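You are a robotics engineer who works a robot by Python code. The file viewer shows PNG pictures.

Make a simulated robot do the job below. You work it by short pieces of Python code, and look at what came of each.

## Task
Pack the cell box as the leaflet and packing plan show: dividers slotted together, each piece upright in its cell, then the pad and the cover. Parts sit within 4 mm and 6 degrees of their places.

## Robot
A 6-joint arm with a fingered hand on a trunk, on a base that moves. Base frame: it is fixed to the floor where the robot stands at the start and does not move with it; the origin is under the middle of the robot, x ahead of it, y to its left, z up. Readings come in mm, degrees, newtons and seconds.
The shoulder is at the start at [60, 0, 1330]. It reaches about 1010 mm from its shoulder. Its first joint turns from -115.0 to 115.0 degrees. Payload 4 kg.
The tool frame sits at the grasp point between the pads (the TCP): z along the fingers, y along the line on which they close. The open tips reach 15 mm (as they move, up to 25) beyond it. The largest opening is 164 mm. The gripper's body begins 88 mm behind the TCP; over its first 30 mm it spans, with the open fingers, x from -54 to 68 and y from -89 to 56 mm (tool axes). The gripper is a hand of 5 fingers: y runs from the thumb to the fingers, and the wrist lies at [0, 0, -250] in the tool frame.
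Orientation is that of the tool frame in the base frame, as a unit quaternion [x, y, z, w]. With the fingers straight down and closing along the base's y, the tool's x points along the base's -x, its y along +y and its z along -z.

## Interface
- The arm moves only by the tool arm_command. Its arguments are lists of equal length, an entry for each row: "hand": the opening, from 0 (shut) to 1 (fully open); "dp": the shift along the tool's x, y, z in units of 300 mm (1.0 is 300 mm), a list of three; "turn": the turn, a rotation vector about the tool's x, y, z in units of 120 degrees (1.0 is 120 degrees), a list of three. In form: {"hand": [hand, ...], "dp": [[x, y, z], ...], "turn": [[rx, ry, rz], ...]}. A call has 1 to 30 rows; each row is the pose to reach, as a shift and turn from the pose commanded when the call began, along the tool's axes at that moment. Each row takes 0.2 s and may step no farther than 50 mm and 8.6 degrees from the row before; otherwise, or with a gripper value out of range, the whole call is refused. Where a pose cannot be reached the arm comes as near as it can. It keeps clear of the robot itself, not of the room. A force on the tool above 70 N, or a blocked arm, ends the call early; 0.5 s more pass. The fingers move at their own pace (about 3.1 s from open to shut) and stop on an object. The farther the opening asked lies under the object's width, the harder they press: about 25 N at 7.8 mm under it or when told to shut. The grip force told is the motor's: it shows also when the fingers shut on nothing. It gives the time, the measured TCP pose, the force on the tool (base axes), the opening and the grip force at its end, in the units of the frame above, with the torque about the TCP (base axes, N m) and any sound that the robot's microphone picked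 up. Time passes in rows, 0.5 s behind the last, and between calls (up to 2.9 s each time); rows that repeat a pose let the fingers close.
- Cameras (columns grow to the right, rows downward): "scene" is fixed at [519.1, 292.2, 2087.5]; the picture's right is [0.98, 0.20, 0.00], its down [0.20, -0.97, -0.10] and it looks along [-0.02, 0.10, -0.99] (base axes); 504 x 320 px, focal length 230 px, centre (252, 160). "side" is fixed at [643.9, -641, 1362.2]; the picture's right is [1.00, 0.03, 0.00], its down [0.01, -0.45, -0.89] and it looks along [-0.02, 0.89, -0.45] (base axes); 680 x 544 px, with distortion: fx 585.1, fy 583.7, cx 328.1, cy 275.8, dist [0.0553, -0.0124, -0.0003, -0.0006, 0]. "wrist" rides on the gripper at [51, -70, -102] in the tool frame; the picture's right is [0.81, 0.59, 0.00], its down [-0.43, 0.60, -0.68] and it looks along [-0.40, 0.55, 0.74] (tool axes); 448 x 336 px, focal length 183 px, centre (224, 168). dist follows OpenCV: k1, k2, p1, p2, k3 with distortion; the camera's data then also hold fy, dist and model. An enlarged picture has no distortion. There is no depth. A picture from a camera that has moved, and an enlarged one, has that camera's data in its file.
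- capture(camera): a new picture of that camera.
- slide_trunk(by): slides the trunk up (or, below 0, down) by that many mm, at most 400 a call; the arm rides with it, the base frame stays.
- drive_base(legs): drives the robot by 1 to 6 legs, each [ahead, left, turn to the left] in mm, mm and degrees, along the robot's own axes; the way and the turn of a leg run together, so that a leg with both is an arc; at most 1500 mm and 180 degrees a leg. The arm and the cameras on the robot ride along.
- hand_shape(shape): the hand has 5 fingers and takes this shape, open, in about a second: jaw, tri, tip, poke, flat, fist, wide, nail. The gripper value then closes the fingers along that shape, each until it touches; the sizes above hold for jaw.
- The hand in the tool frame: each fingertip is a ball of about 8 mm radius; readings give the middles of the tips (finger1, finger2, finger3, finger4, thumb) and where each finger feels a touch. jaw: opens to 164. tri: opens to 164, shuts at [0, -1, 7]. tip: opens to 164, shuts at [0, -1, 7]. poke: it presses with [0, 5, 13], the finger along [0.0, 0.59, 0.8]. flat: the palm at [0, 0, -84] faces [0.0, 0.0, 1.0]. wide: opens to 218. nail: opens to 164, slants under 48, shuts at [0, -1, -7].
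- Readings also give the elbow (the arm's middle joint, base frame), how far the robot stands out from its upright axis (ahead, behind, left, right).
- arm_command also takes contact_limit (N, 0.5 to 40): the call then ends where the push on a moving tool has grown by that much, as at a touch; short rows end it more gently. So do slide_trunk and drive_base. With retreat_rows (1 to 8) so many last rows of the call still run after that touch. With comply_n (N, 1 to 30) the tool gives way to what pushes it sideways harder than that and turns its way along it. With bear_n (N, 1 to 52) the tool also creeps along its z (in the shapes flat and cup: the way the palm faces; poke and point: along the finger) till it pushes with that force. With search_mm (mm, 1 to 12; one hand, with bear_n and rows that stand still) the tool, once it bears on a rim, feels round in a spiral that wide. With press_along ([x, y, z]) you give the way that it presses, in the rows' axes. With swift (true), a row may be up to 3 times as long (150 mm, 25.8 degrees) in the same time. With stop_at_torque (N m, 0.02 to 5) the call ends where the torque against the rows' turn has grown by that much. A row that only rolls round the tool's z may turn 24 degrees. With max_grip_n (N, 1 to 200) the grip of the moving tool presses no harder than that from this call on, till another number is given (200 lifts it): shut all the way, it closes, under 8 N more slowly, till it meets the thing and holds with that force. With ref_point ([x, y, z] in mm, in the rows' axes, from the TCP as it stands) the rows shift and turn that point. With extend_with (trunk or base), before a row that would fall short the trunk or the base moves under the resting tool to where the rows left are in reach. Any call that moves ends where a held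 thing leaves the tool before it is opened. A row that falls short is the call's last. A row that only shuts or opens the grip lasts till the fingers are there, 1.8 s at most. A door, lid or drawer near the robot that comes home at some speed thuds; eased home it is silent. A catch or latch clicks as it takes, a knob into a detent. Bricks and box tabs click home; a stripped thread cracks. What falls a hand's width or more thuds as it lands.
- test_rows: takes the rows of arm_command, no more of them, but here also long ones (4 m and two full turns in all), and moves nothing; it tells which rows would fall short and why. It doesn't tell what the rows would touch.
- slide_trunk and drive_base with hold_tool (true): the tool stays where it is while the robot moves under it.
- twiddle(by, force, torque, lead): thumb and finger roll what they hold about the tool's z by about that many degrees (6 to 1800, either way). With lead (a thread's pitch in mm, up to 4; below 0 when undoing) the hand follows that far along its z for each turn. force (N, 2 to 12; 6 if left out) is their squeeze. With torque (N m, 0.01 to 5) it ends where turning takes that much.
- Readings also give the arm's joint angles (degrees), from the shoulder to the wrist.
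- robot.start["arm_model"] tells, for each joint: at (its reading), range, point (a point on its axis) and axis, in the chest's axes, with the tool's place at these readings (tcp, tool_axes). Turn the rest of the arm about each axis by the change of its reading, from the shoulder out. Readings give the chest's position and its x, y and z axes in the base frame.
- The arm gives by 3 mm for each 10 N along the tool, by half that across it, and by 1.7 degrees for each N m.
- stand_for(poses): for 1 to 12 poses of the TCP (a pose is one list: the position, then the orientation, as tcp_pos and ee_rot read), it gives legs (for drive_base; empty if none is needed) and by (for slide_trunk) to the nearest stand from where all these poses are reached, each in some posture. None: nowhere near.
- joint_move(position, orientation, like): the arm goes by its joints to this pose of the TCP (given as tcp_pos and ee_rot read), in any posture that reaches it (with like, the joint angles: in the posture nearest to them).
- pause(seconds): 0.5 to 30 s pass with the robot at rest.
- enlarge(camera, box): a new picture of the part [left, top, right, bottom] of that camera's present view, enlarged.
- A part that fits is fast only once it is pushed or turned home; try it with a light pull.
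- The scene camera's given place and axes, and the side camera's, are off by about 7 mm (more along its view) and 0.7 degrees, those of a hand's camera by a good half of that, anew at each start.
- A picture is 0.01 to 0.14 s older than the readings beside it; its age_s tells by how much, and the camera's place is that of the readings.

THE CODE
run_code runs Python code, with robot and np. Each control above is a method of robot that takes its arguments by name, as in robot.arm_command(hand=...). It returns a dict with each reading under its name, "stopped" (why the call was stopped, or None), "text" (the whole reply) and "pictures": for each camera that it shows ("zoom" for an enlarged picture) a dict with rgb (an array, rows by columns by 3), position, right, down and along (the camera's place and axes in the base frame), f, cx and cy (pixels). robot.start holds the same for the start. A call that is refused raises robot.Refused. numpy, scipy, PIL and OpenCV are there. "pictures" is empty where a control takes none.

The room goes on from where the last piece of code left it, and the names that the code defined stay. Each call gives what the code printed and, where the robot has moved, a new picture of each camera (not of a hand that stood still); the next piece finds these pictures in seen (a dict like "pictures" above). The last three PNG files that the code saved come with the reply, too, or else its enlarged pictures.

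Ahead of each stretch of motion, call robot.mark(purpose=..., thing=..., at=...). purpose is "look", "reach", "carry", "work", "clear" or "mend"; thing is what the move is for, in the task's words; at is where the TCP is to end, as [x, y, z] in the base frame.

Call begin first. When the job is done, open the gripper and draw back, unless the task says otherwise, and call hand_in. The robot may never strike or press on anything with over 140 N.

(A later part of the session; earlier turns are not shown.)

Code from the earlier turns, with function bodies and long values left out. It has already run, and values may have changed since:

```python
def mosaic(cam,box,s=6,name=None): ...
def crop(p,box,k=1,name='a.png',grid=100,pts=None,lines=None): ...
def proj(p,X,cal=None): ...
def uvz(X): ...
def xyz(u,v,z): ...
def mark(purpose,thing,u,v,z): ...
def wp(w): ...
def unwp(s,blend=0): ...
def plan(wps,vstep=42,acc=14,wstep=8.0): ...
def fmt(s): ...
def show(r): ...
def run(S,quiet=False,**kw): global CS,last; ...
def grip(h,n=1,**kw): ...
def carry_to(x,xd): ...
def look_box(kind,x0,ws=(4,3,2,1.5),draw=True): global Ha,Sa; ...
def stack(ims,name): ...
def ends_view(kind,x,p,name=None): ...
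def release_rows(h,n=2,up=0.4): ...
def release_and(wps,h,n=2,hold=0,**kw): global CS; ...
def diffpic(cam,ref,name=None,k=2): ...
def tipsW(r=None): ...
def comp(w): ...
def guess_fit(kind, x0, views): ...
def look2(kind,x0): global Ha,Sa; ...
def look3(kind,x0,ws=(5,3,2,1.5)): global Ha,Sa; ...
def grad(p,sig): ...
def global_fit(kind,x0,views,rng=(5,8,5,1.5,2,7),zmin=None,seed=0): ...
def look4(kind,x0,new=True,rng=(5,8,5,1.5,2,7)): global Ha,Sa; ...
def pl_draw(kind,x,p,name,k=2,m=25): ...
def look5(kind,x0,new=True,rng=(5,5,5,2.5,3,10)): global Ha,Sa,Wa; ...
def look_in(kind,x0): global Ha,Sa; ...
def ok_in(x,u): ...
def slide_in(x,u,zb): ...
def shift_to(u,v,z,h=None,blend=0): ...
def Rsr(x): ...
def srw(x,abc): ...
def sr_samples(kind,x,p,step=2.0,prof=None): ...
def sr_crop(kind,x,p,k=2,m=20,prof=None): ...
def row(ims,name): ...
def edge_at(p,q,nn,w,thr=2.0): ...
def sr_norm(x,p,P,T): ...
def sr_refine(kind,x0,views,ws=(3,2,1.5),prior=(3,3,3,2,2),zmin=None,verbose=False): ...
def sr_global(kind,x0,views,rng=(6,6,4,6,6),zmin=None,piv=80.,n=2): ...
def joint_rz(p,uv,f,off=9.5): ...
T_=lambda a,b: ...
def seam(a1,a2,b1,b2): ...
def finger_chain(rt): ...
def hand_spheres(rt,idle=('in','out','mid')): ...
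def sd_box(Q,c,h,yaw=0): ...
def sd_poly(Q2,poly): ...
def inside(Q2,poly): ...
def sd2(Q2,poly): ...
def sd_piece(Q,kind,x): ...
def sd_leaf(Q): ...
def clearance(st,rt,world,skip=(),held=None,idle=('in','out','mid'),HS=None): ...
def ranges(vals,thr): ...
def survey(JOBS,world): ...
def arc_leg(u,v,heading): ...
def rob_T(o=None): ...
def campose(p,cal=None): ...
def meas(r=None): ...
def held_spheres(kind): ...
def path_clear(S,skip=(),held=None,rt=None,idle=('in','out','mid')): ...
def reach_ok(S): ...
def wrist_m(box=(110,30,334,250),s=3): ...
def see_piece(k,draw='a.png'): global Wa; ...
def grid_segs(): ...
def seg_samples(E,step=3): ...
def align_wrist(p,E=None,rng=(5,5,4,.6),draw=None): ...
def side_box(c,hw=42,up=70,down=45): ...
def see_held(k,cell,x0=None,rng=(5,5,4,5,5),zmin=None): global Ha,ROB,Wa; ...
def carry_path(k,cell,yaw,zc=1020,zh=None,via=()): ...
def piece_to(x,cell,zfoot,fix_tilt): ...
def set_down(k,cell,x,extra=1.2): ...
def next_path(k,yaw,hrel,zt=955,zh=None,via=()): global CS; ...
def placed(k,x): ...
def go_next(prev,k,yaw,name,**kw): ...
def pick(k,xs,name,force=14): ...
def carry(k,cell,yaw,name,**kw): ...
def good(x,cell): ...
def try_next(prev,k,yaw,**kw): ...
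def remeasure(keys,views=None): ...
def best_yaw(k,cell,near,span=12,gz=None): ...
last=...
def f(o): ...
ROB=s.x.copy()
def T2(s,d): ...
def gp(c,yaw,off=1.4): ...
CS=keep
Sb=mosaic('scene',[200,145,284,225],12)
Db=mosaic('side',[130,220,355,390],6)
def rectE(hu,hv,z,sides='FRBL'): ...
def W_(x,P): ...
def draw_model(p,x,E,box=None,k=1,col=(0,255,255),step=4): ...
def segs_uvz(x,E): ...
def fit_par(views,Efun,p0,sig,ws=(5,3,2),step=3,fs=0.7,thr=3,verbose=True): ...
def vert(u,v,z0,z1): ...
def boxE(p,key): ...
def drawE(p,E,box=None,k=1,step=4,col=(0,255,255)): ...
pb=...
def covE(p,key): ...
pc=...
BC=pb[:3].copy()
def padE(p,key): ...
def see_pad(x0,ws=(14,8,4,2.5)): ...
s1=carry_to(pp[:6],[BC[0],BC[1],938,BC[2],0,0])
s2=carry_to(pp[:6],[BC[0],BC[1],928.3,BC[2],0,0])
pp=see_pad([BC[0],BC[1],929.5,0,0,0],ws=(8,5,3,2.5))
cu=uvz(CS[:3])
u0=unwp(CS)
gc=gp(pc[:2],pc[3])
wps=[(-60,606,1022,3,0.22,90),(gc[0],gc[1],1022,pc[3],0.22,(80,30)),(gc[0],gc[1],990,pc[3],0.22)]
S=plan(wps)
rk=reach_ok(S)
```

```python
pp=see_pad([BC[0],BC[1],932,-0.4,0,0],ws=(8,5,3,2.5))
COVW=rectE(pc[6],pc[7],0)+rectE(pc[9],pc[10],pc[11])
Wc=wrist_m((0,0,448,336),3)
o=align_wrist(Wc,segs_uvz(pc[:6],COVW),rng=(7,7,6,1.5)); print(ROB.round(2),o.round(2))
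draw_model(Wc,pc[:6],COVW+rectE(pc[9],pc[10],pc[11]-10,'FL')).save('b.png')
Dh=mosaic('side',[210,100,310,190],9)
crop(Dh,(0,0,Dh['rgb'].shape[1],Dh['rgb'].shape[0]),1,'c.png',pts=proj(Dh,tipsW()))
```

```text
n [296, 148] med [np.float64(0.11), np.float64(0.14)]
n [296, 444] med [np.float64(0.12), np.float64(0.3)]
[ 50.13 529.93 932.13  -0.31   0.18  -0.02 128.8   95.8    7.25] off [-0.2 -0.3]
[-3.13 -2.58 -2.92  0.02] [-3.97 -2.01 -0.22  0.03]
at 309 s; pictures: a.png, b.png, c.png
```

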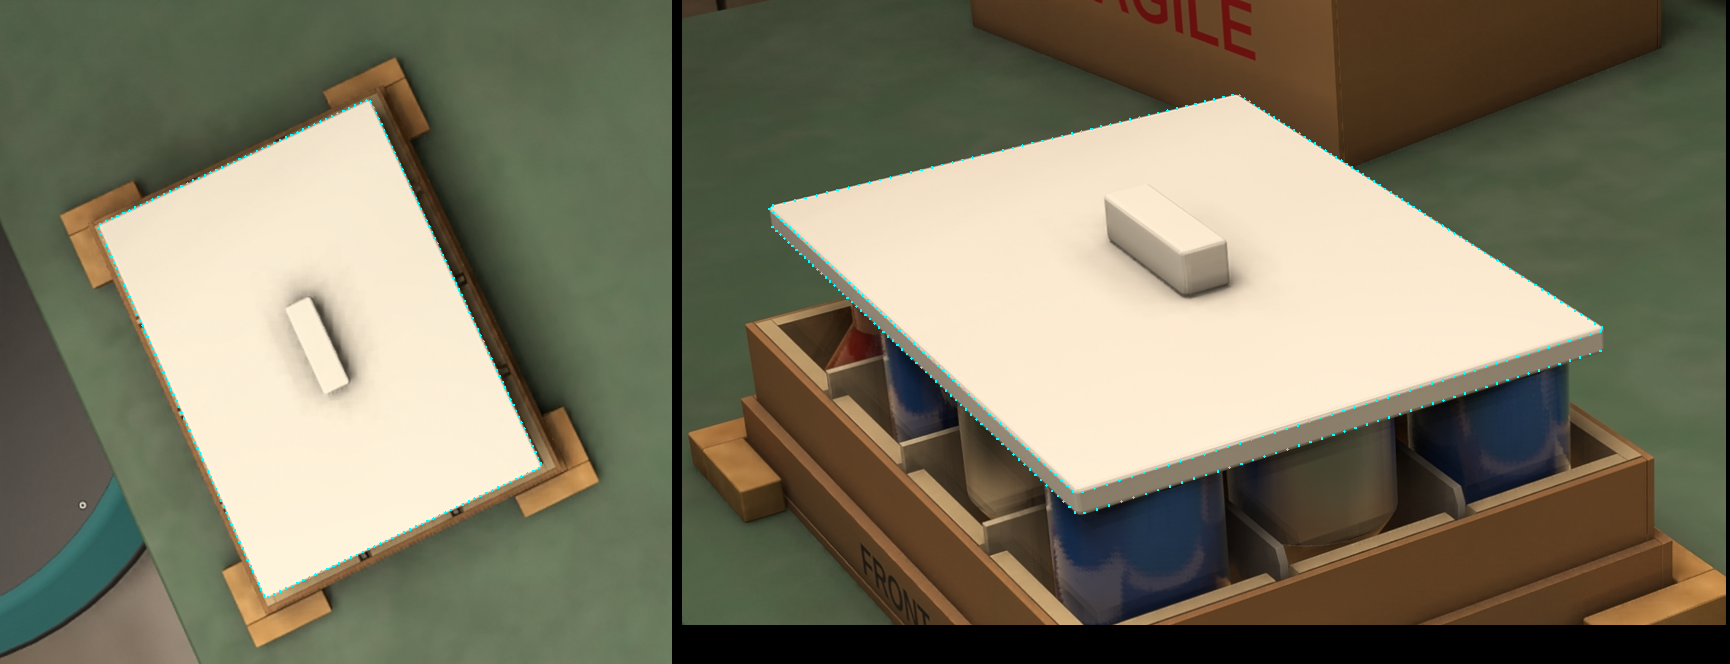

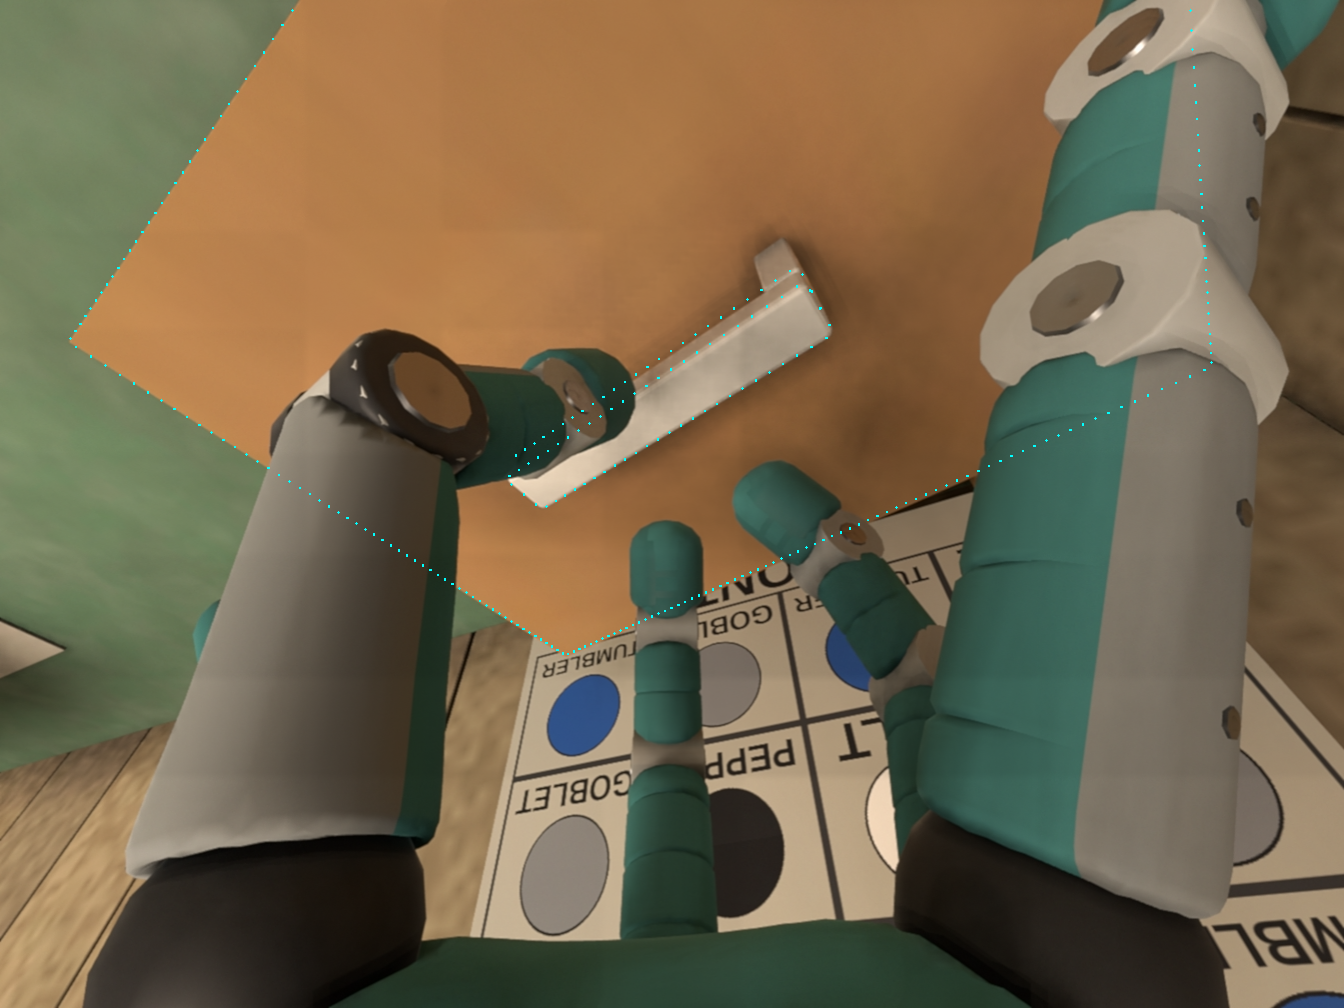

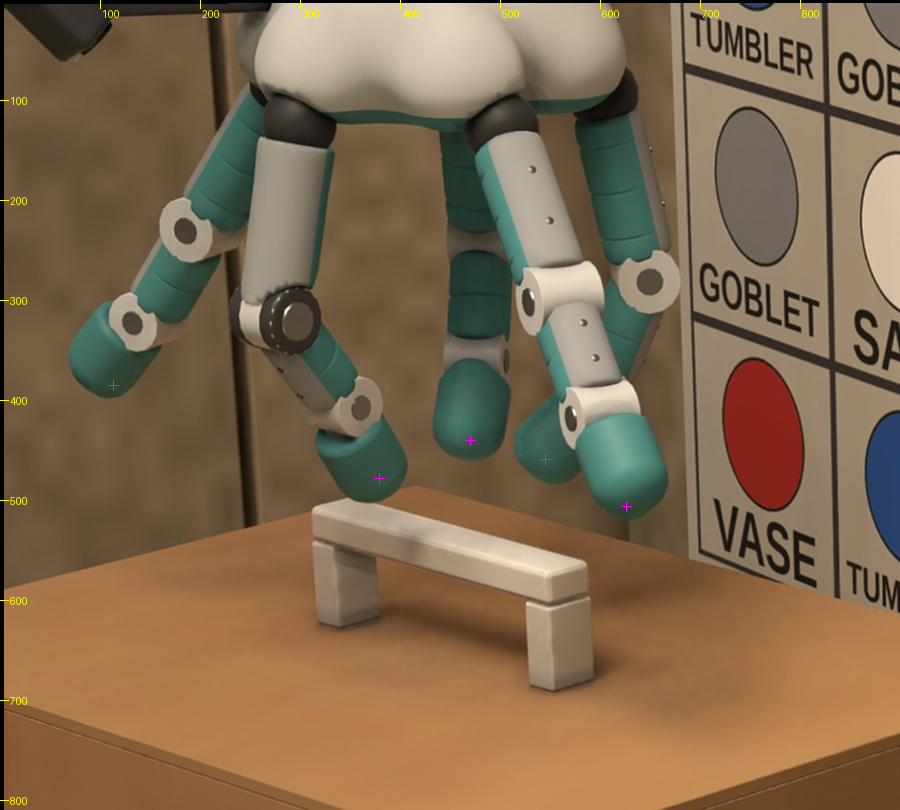

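```python
ROB[:]=o; print(fmt(meas()))
m=meas(); tgt=np.array(wp((gc[0],gc[1],964.2,pc[3],0.22)))
s1=CS.copy(); s1[:3]+=tgt[:3]-m[:3]
S=[CS+(s1-CS)*np.array([a,a,b,1,1,1,1]) for a,b in ((.6,.15),(1,.38),(1,.62),(1,.82),(1,.95),(1,1))]
mark('reach','cover',gc[0],gc[1],964.2)
run(S,contact_limit=5)
print(uvz(meas()[:3])-[gc[0],gc[1],964.2])
if not last['stopped'] and abs(meas()[2]-964.2)<1.6:
    grip(0.0,2,max_grip_n=25)
```

```text
(-381.0 829.8 991.3 | yaw 11.88 tilt -0.40 0.15)
t 310.7 meas (-376.3 824.7 964.1 | yaw 11.88 tilt -0.46 0.05) cmd (-375.4 824.3 962.9 | yaw 11.74 tilt 0.00 0.00) F [ 0.9 -1.3  0.8] T [-0.05 -0.01 -0.05] w 36.9 g 0.1 stop None
    fingertips: [[104.7, -34.2, -3.3], [15.1, 20.9, 6.7], [-16.1, 21.0, 6.6], [-111.2, -36.4, -9.0], [0.1, -25.6, 6.1]]
    joint angles: [-19.0, 61.1, 0.0, 54.8, 0.3, 64.4, 7.8]
[ 1.85726388 -2.38453224 -0.08399622]
t 312.8 meas (-376.4 824.8 963.9 | yaw 11.88 tilt -0.44 0.04) cmd (-375.4 824.3 962.9 | yaw 11.74 tilt 0.00 0.00) F [-0.   0.1  0.5] T [ 0.01 -0.01 -0.03] w 16.4 g 24.9 stop None
    mean force: [-0.26, -0.02, 0.32]
    fingertips: [[98.0, -31.9, 0.3], [6.6, 11.9, 5.0], [-7.2, 11.4, 6.2], [-98.3, -31.8, 1.1], [-0.2, -14.1, 4.8]]
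    touch: [-, [6.9, 6.4, 5.6], [-7.0, 7.5, 5.9], -, [0.1, -8.6, 5.5]]
    joint angles: [-19.0, 61.1, 0.0, 54.8, 0.3, 64.3, 7.9]
at 313 s; pictures: scene, wrist, side
```

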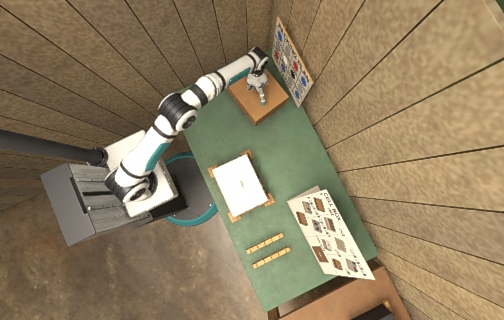

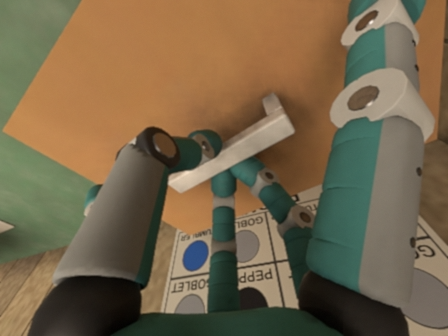

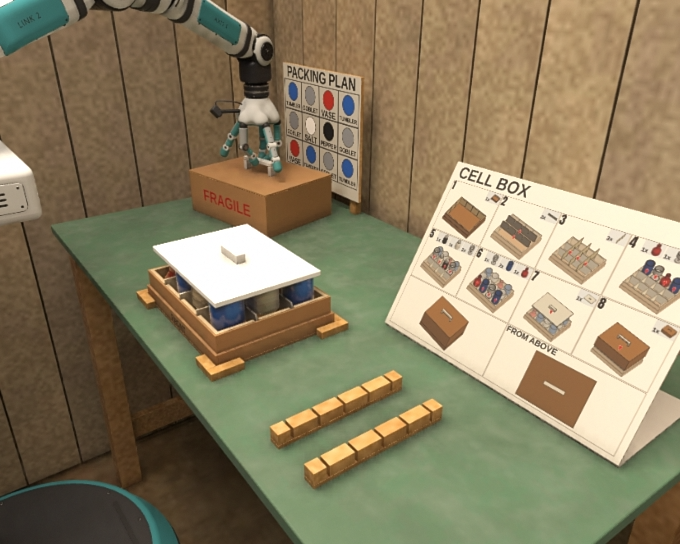

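```python
Dh=mosaic('side',[230,125,300,185],12)
crop(Dh,(0,0,Dh['rgb'].shape[1],Dh['rgb'].shape[0]),1,'c.png',pts=proj(Dh,tipsW()))
def covB(p,key):
    x_=p[:6]; hu,hv,H=pc[6:9]
    if key=='scene': E=rectE(hu,hv,0)
    elif key=='wrist': E=rectE(hu,hv,0)
    else: E=rectE(hu,hv,0,'FRBL')+rectE(hu,hv,-H,'FR')+vert(-hu,-hv,-H,0)+vert(hu,-hv,-H,0)+vert(hu,hv,-H,0)
    return W_(x_,np.array(E))
def pbox(cam,x_,mg=7):
    p0=dict(Db if cam=='side' else Sb); s=p0['f']/(585.1 if cam=='side' else 230); c0=(328.1,275.8) if cam=='side' else (252,160)
    q=(proj(p0,covB(x_,'side').reshape(-1,3))-[p0['cx'],p0['cy']])/s+c0
    return [int(q[:,0].min()-mg),int(q[:,1].min()-mg),int(q[:,0].max()+mg),int(q[:,1].max()+mg)]
def see_cov(x0,ws=(16,10,6,4,2.5),extra=0):
    global S_,D_
    b=pbox('side',x0,12); b[3]+=extra
    S_=mosaic('scene',pbox('scene',x0),8); D_=mosaic('side',b,5)
    p=fit_par([(S_,'scene'),(D_,'side')],covB,x0,[6,6,6,3,3,3],ws=ws,thr=2)
    row([drawE(S_,covB(p,'scene')),drawE(D_,covB(p,'side'))],'a.png')
    bot=uvz(W_(p,[0,0,-pc[8]])); print(p.round(2),'bottom centre',bot.round(1),'off',(bot[:2]-BC[:2]).round(1)); return p
xc=see_cov(pc[:6])
```

```text
n [236, 526] med [np.float64(0.15), np.float64(0.2)]
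[-378.3   824.27  930.05   11.91    0.24   -0.16] bottom centre [-378.7  823.9  822.8] off [-429.   293.6]
at 313 s; pictures: c.png, a.png
```

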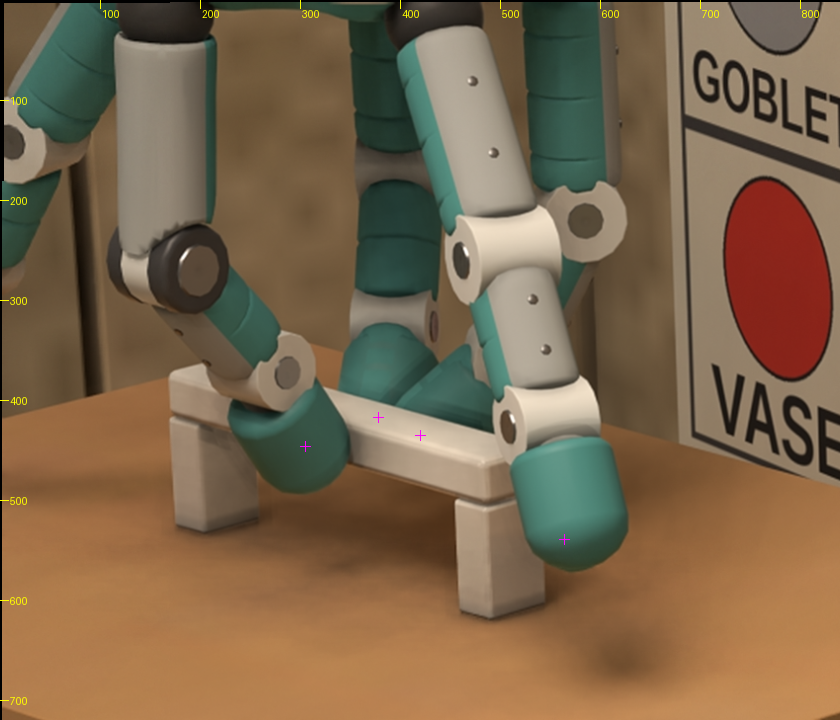

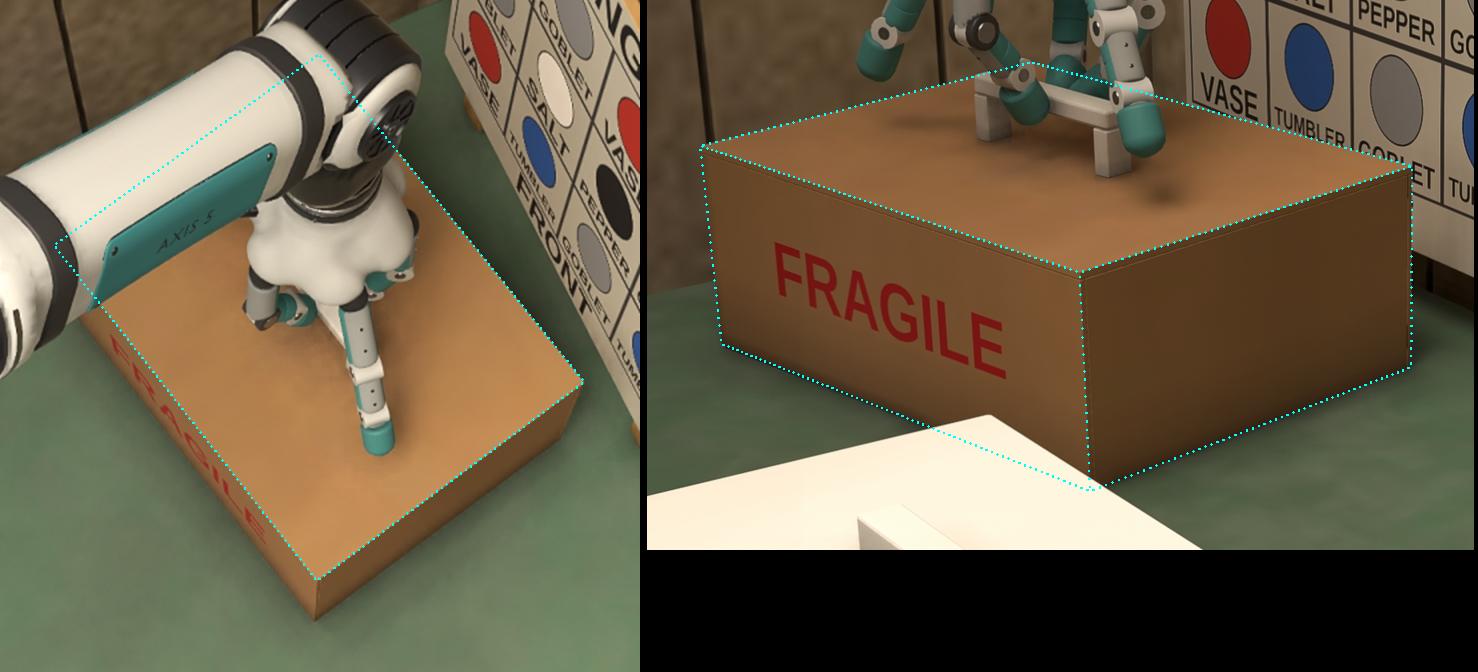

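```python
HC=pc[8]; xs_=np.r_[xc[:2],929.6,xc[3],0,0]
sd=carry_to(xs_,[BC[0],BC[1],966+HC,BC[2],0,0]); d_=unwp(sd); cu=uvz(CS[:3]); u0=unwp(CS); print(fmt(sd))
wps=[(cu[0],cu[1],1128,u0[3],0,(95,130)),(d_[0],d_[1],1128,d_[3],0,(110,20)),d_]
S=plan(wps,vstep=34,acc=8)
for s in S: print(fmt(s))
rk=reach_ok(S); print(rk); assert rk.startswith('every')
mark('carry','cover',BC[0],BC[1]+1.5,994)
run(S)
```

```text
(53.3 529.9 1106.5 | yaw -0.12 tilt 0.00 0.00)
(-375.4 824.3 967.3 | yaw 11.74 tilt 0.00 0.00)
(-375.4 824.3 979.1 | yaw 11.74 tilt 0.00 0.00)
(-375.4 824.3 998.4 | yaw 11.74 tilt 0.00 0.00)
(-375.4 824.3 1025.2 | yaw 11.74 tilt 0.00 0.00)
(-373.4 822.9 1057.4 | yaw 11.68 tilt 0.00 0.00)
(-362.6 815.5 1087.3 | yaw 11.38 tilt 0.00 0.00)
(-342.6 801.8 1109.0 | yaw 10.83 tilt 0.00 0.00)
(-317.6 784.6 1121.3 | yaw 10.14 tilt 0.00 0.00)
(-291.0 766.3 1126.8 | yaw 9.40 tilt 0.00 0.00)
(-264.0 747.8 1128.0 | yaw 8.66 tilt 0.00 0.00)
(-236.9 729.2 1128.0 | yaw 7.91 tilt 0.00 0.00)
(-209.9 710.6 1128.0 | yaw 7.16 tilt 0.00 0.00)
(-182.8 692.0 1128.0 | yaw 6.41 tilt 0.00 0.00)
(-155.8 673.5 1128.0 | yaw 5.66 tilt 0.00 0.00)
(-128.7 654.9 1128.0 | yaw 4.92 tilt 0.00 0.00)
(-101.7 636.3 1128.0 | yaw 4.17 tilt 0.00 0.00)
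(-74.6 617.7 1128.0 | yaw 3.42 tilt 0.00 0.00)
(-47.6 599.2 1128.0 | yaw 2.67 tilt 0.00 0.00)
(-20.6 580.6 1127.8 | yaw 1.93 tilt 0.00 0.00)
(3.5 564.1 1126.7 | yaw 1.26 tilt 0.00 0.00)
(23.2 550.6 1124.4 | yaw 0.72 tilt 0.00 0.00)
(38.4 540.1 1120.9 | yaw 0.29 tilt 0.00 0.00)
(48.8 533.0 1115.9 | yaw 0.01 tilt 0.00 0.00)
(53.1 530.0 1109.7 | yaw -0.11 tilt 0.00 0.00)
(53.3 529.9 1106.5 | yaw -0.12 tilt 0.00 0.00)
every row is in reach
t 318.9 meas (52.4 532.4 1107.6 | yaw 0.07 tilt -0.43 0.33) cmd (53.3 529.9 1106.5 | yaw -0.12 tilt 0.00 0.00) F [-0.   0.6 -0.5] T [-0.01 -0.06 -0.02] w 16.5 g 25.1 stop None
    fingertips: [[88.7, -29.3, 5.4], [7.3, 11.1, 5.1], [-8.4, 11.1, 5.4], [-94.2, -29.9, 3.9], [-0.6, -14.9, 6.3]]
    touch: [-, [7.7, 6.0, 4.5], [-7.8, 6.7, 5.4], -, [0.2, -10.7, 5.8]]
    joint angles: [27.6, 5.2, 0.0, 121.7, 0.1, 53.7, -26.8]
at 319 s; pictures: scene, wrist, side
```

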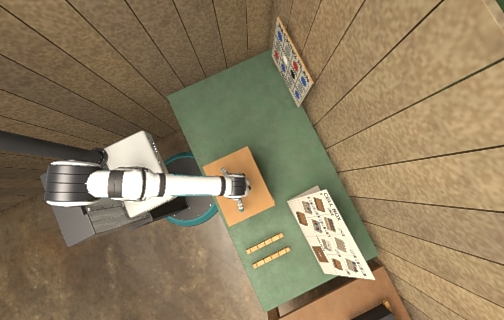

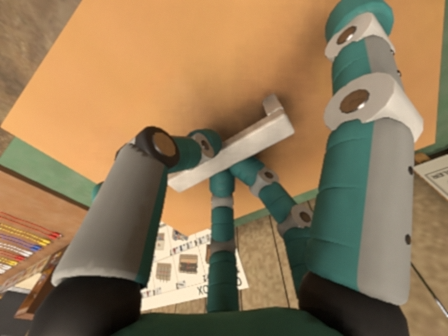

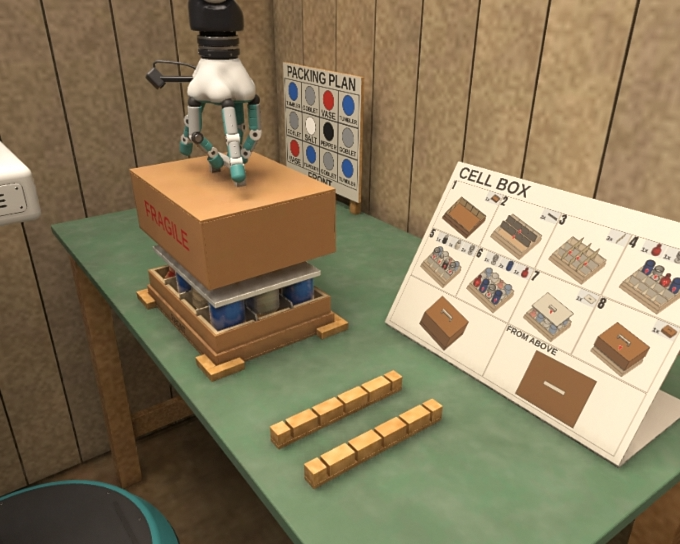

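```python
xc=see_cov(np.array([51,531,966+HC,0.1,0,0]),ws=(24,16,10,6,4,2.5))
```

```text
n [311, 589] med [np.float64(0.35), np.float64(0.24)]
[  53.94  530.06 1075.84   -0.54    0.18    0.79] bottom centre [ 53.6 531.5 968.6] off [3.3 1.3]
at 319 s; pictures: a.png
```

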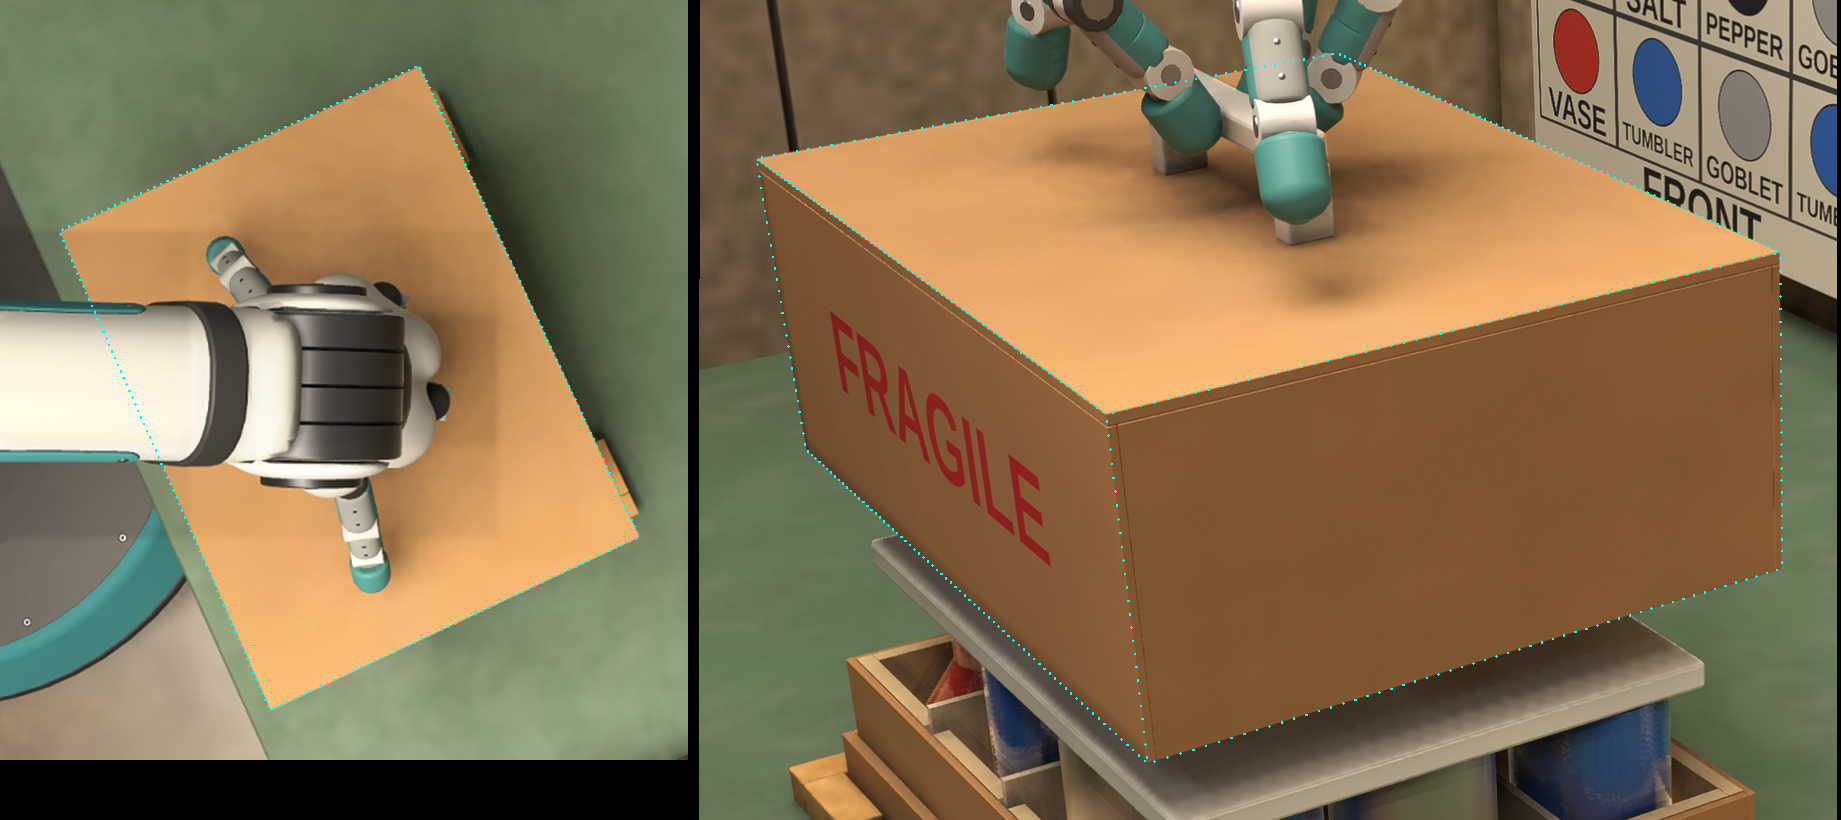

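```python
LV=[0.18,0]
s1=carry_to(xc,[BC[0]+.3,BC[1],945+HC,BC[2],*LV]); s2=carry_to(xc,[BC[0]+.3,BC[1],896+HC,BC[2],*LV])
S=[CS+(s1-CS)*t for t in (.15,.4,.7,1)]+[s1+(s2-s1)*t for t in (.15,.3,.45,.6,.75,.88,.96,1)]
mark('carry','cover',BC[0],BC[1]+1.5,994)
run(S,contact_limit=4)
xc=see_cov(np.array([BC[0],BC[1],896+HC,BC[2],*LV]),ws=(14,10,6,4,2.5),extra=35)
```

```text
t 322.4 meas (51.1 531.3 1033.9 | yaw 0.38 tilt -1.26 0.16) cmd (50.0 530.5 1033.8 | yaw 0.48 tilt -0.79 -0.00) F [ 0.3  0.7 -0.8] T [0.02 0.01 0.01] w 16.1 g 24.9 stop None
    fingertips: [[88.7, -29.3, 5.4], [7.2, 11.0, 4.8], [-8.0, 11.0, 6.0], [-94.2, -29.9, 3.9], [-0.6, -14.9, 6.3]]
    touch: [-, [8.9, 5.9, 5.2], [-8.5, 6.1, 5.8], -, [-0.7, -9.4, 5.6]]
    joint angles: [27.0, 13.1, 0.0, 124.4, -0.5, 43.7, -26.2]
n [314, 600] med [np.float64(0.27), np.float64(0.25)]
[  50.98  529.78 1002.27   -0.21    0.65   -0.53] bottom centre [ 49.8 528.8 895.1] off [-0.6 -1.4]
at 322 s; pictures: scene, wrist, side, a.png
```

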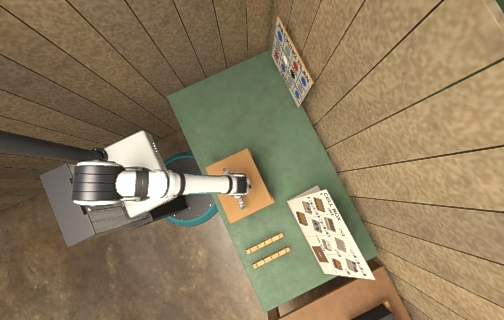

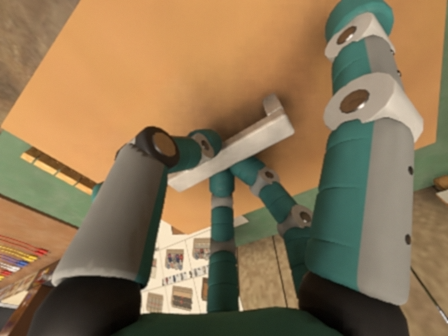

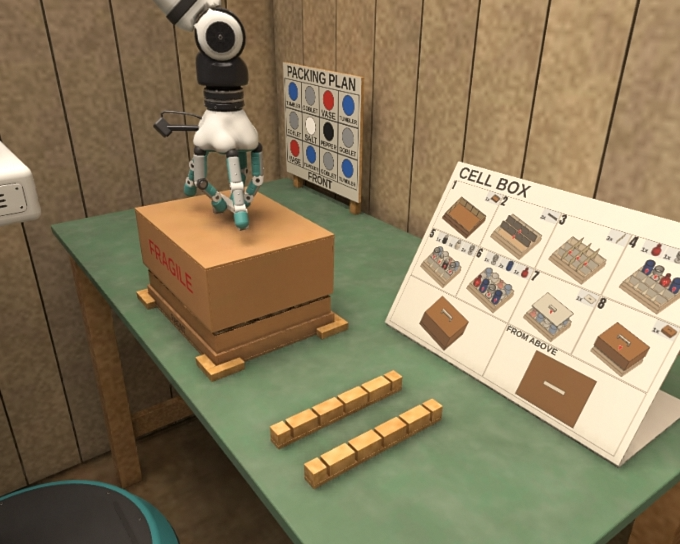

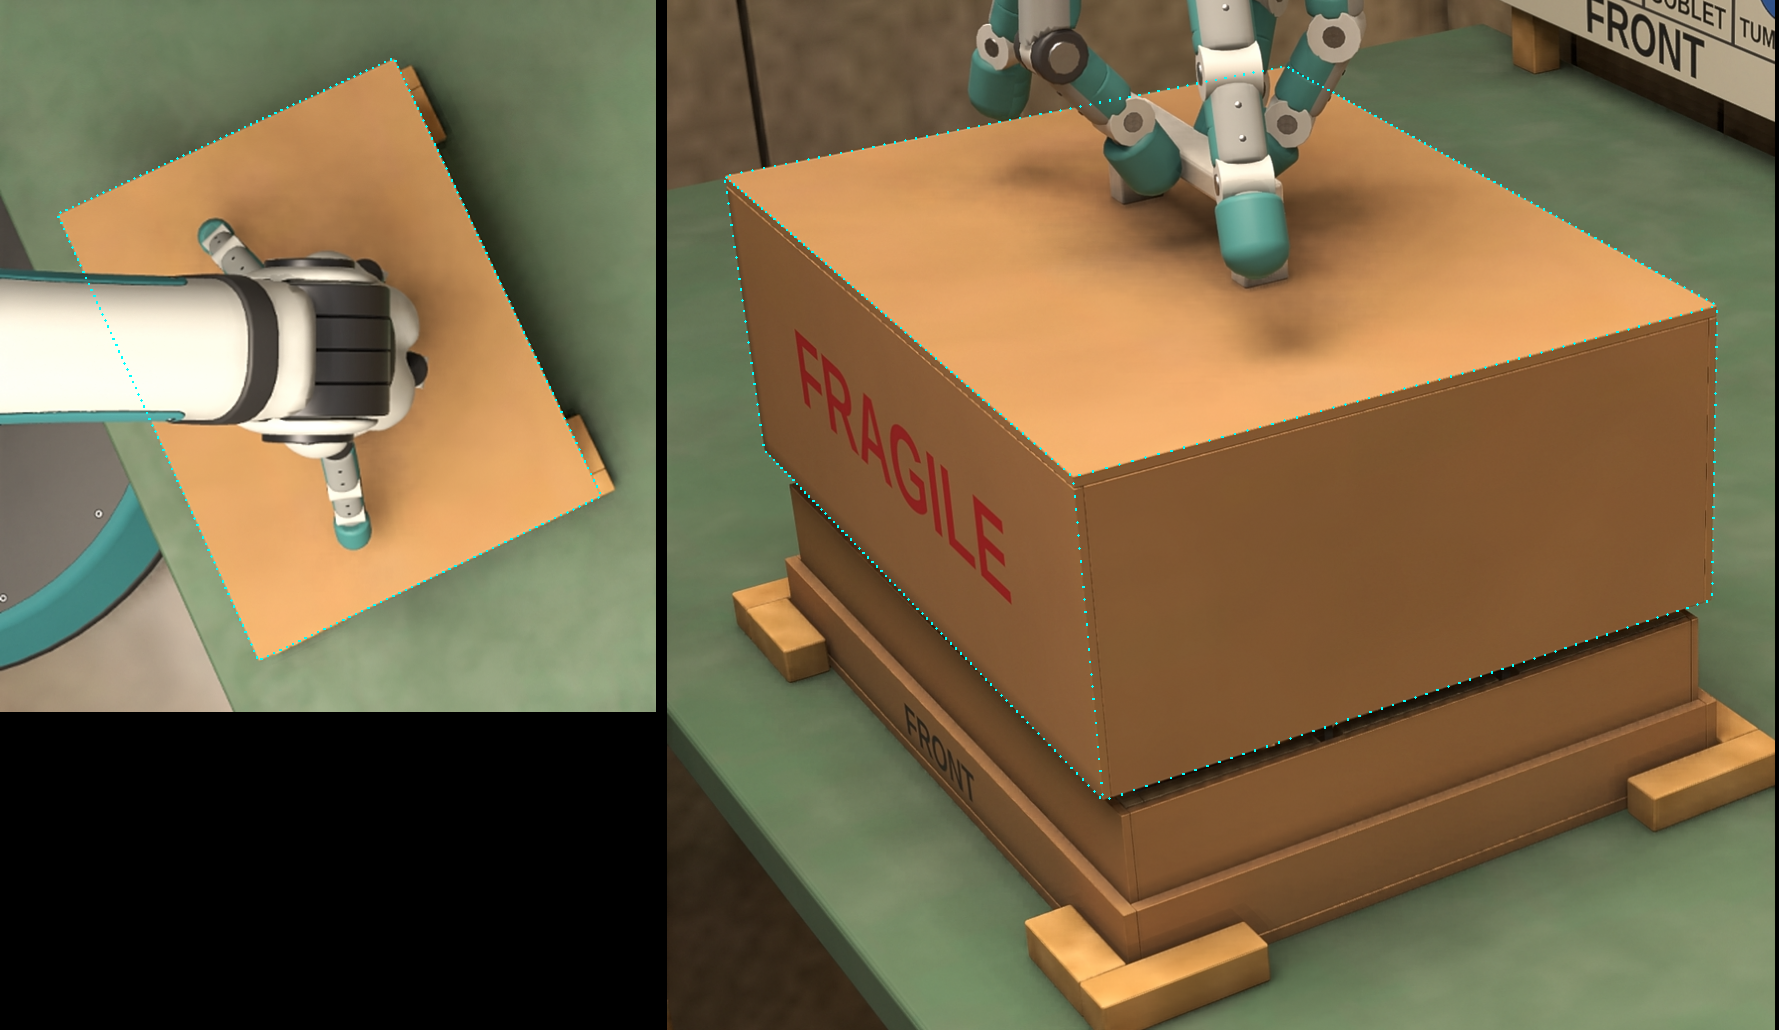

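```python
def covF(p,key):
    x_=p[:6]; hu,hv,H=p[6:9]
    if key in('scene','wrist'): E=rectE(hu,hv,0)
    else: E=rectE(hu,hv,0,'FRBL')+rectE(hu,hv,-H,'FR')+vert(-hu,-hv,-H,0)+vert(hu,hv,-H,0)
    return W_(x_,np.array(E))
def boxV(p,key):
    cu_,cv_,yaw,dz=p; hu,hv,zt,hu2,hv2,zl=pb[3:]; x_=[cu_,cv_,dz,yaw,0,0]
    E=rectE(hu2,hv2,zl,'FR')+rectE(hu,hv,zl,'FR')+vert(-hu,-hv,zl+3,zt-6)+vert(hu,hv,zl+5,zt-4)+vert(-hu2,-hv2,842,zl)+vert(hu2,hv2,840,zl)
    return W_(x_,np.array(E))
D2=mosaic('side',[128,186,356,385],6); S2=mosaic('scene',pbox('scene',xc),12)
for sg in ([.01]*3,[1,1,1.5]):
    p=fit_par([(S2,'scene'),(D2,'side')],covF,np.r_[xc,pc[6:9]],[3,3,3,2,2,2]+sg,ws=(4,3,2),thr=2,fs=.5)
    bot=uvz(W_(p[:6],[0,0,-p[8]])); print(p.round(2),bot.round(2),(bot[:2]-BC[:2]).round(2))
pf=p.copy()
print('box now',fit_par([(D2,'side')],boxV,[*BC,0],[1,1,.5,.01],ws=(4,3,2),thr=1.5).round(2),'before',fit_par([(Db,'side')],boxV,[*BC,0],[1,1,.5,.01],ws=(4,3,2),thr=1.5).round(2))
E=np.concatenate([covF(pf,'side'),boxV([*BC,0],'side')])
ims=[]
for c_ in ((-1,-1),(1,-1),(1,1)):
    q=proj(D2,xyz(BC[0]+c_[0]*142,BC[1]+c_[1]*109,885)).astype(int); ims.append(drawE(D2,E,(q[0]-60,q[1]-90,q[0]+60,q[1]+130),4,3))
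row(ims,'a.png')
```

```text
n [301, 556] med [np.float64(0.27), np.float64(0.12)]
[  51.11  529.68 1002.26   -0.2     0.68   -0.53  144.43  111.41  107.01] [ 49.85 528.7  895.26] [-0.51 -1.54]
n [301, 556] med [np.float64(0.28), np.float64(0.11)]
[  51.11  529.68 1002.26   -0.2     0.68   -0.53  144.43  111.4   107.01] [ 49.85 528.7  895.26] [-0.52 -1.54]
n [355] med [np.float64(0.18)]
n [355] med [np.float64(0.17)]
box now [ 50.37 530.18   0.05  -0.  ] before [ 50.34 530.23   0.05  -0.  ]
at 322 s; pictures: a.png
```

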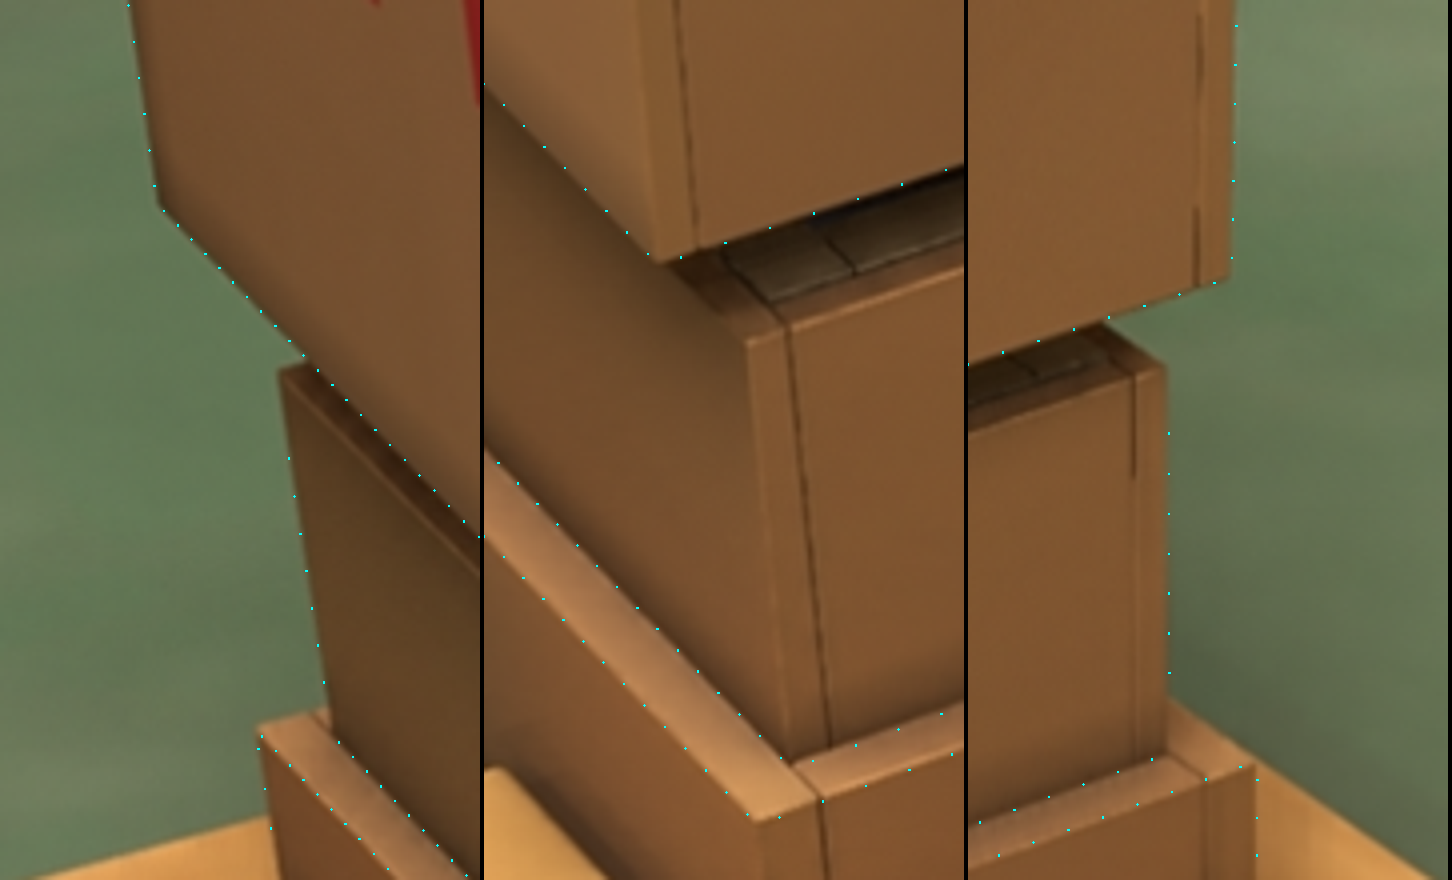

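```python
HC=107.0
def fine(x0):
    global D2,S2
    D2=mosaic('side',[128,186,356,385],6); S2=mosaic('scene',pbox('scene',x0),10)
    p=fit_par([(S2,'scene'),(D2,'side')],covF,np.r_[x0,144.43,111.4,107],[3,3,3,2,2,2,.01,.01,.01],ws=(12,8,5,3,2),thr=2,fs=.5)[:6]
    cs=np.array([uvz(W_(p,[a*141.4,b*108.4,-107])) for a,b in ((-1,-1),(1,-1),(1,1),(-1,1))])
    xb=[*BC[:2],0,BC[2],0,0]; cb=np.array([uvz(W_(xb,[a*141.4,b*108.4,0])) for a,b in ((-1,-1),(1,-1),(1,1),(-1,1))])
    print(p.round(2),'\ncorner offsets',(cs-cb).round(1).tolist()); drawE(D2,covF(np.r_[p,144.43,111.4,107],'side')).save('a.png'); return p
def top_for(zb,lv=LV):
    x_=np.array([0,0,0,BC[2],*lv]); b=uvz(W_(x_,[0,0,-HC])); x_[:3]=[BC[0]-b[0],BC[1]-b[1],zb-b[2]]; return x_
xc=pf[:6]; s1=carry_to(xc,top_for(888.8))
print(fmt(CS),fmt(s1))
run([CS+(s1-CS)*t for t in (.4,.8,1)],contact_limit=3)
xc=fine(top_for(888.8))
```

```text
(50.0 530.5 1033.8 | yaw 0.48 tilt -0.79 -0.00) (49.3 530.7 1027.4 | yaw 0.73 tilt -0.26 -0.50)
t 323.3 meas (48.4 532.5 1028.8 | yaw 0.47 tilt -0.84 -0.15) cmd (49.3 530.7 1027.4 | yaw 0.73 tilt -0.26 -0.50) F [-0.5 -0.7 -0.6] T [ 0.03  0.01 -0.03] w 16.1 g 25.1 stop None
    fingertips: [[88.7, -29.3, 5.4], [7.2, 11.0, 4.8], [-8.0, 11.0, 6.0], [-94.3, -31.6, 3.9], [-0.6, -14.9, 6.3]]
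    touch: [-, [7.7, 6.7, 5.6], [-8.0, 5.8, 5.7], -, [-0.1, -9.8, 6.0]]
    joint angles: [26.7, 13.4, 0.0, 125.0, -0.6, 42.3, -25.9]
n [312, 557] med [np.float64(0.57), np.float64(0.13)]
[ 49.72 530.32 996.61  -0.13   0.24  -0.19] 
corner offsets [[-1.4, 0.2, 890.6], [-1.4, -0.7, 889.4], [-0.7, -0.7, 888.7], [-0.7, 0.2, 889.8]]
at 323 s; pictures: scene, wrist, side, a.png
```

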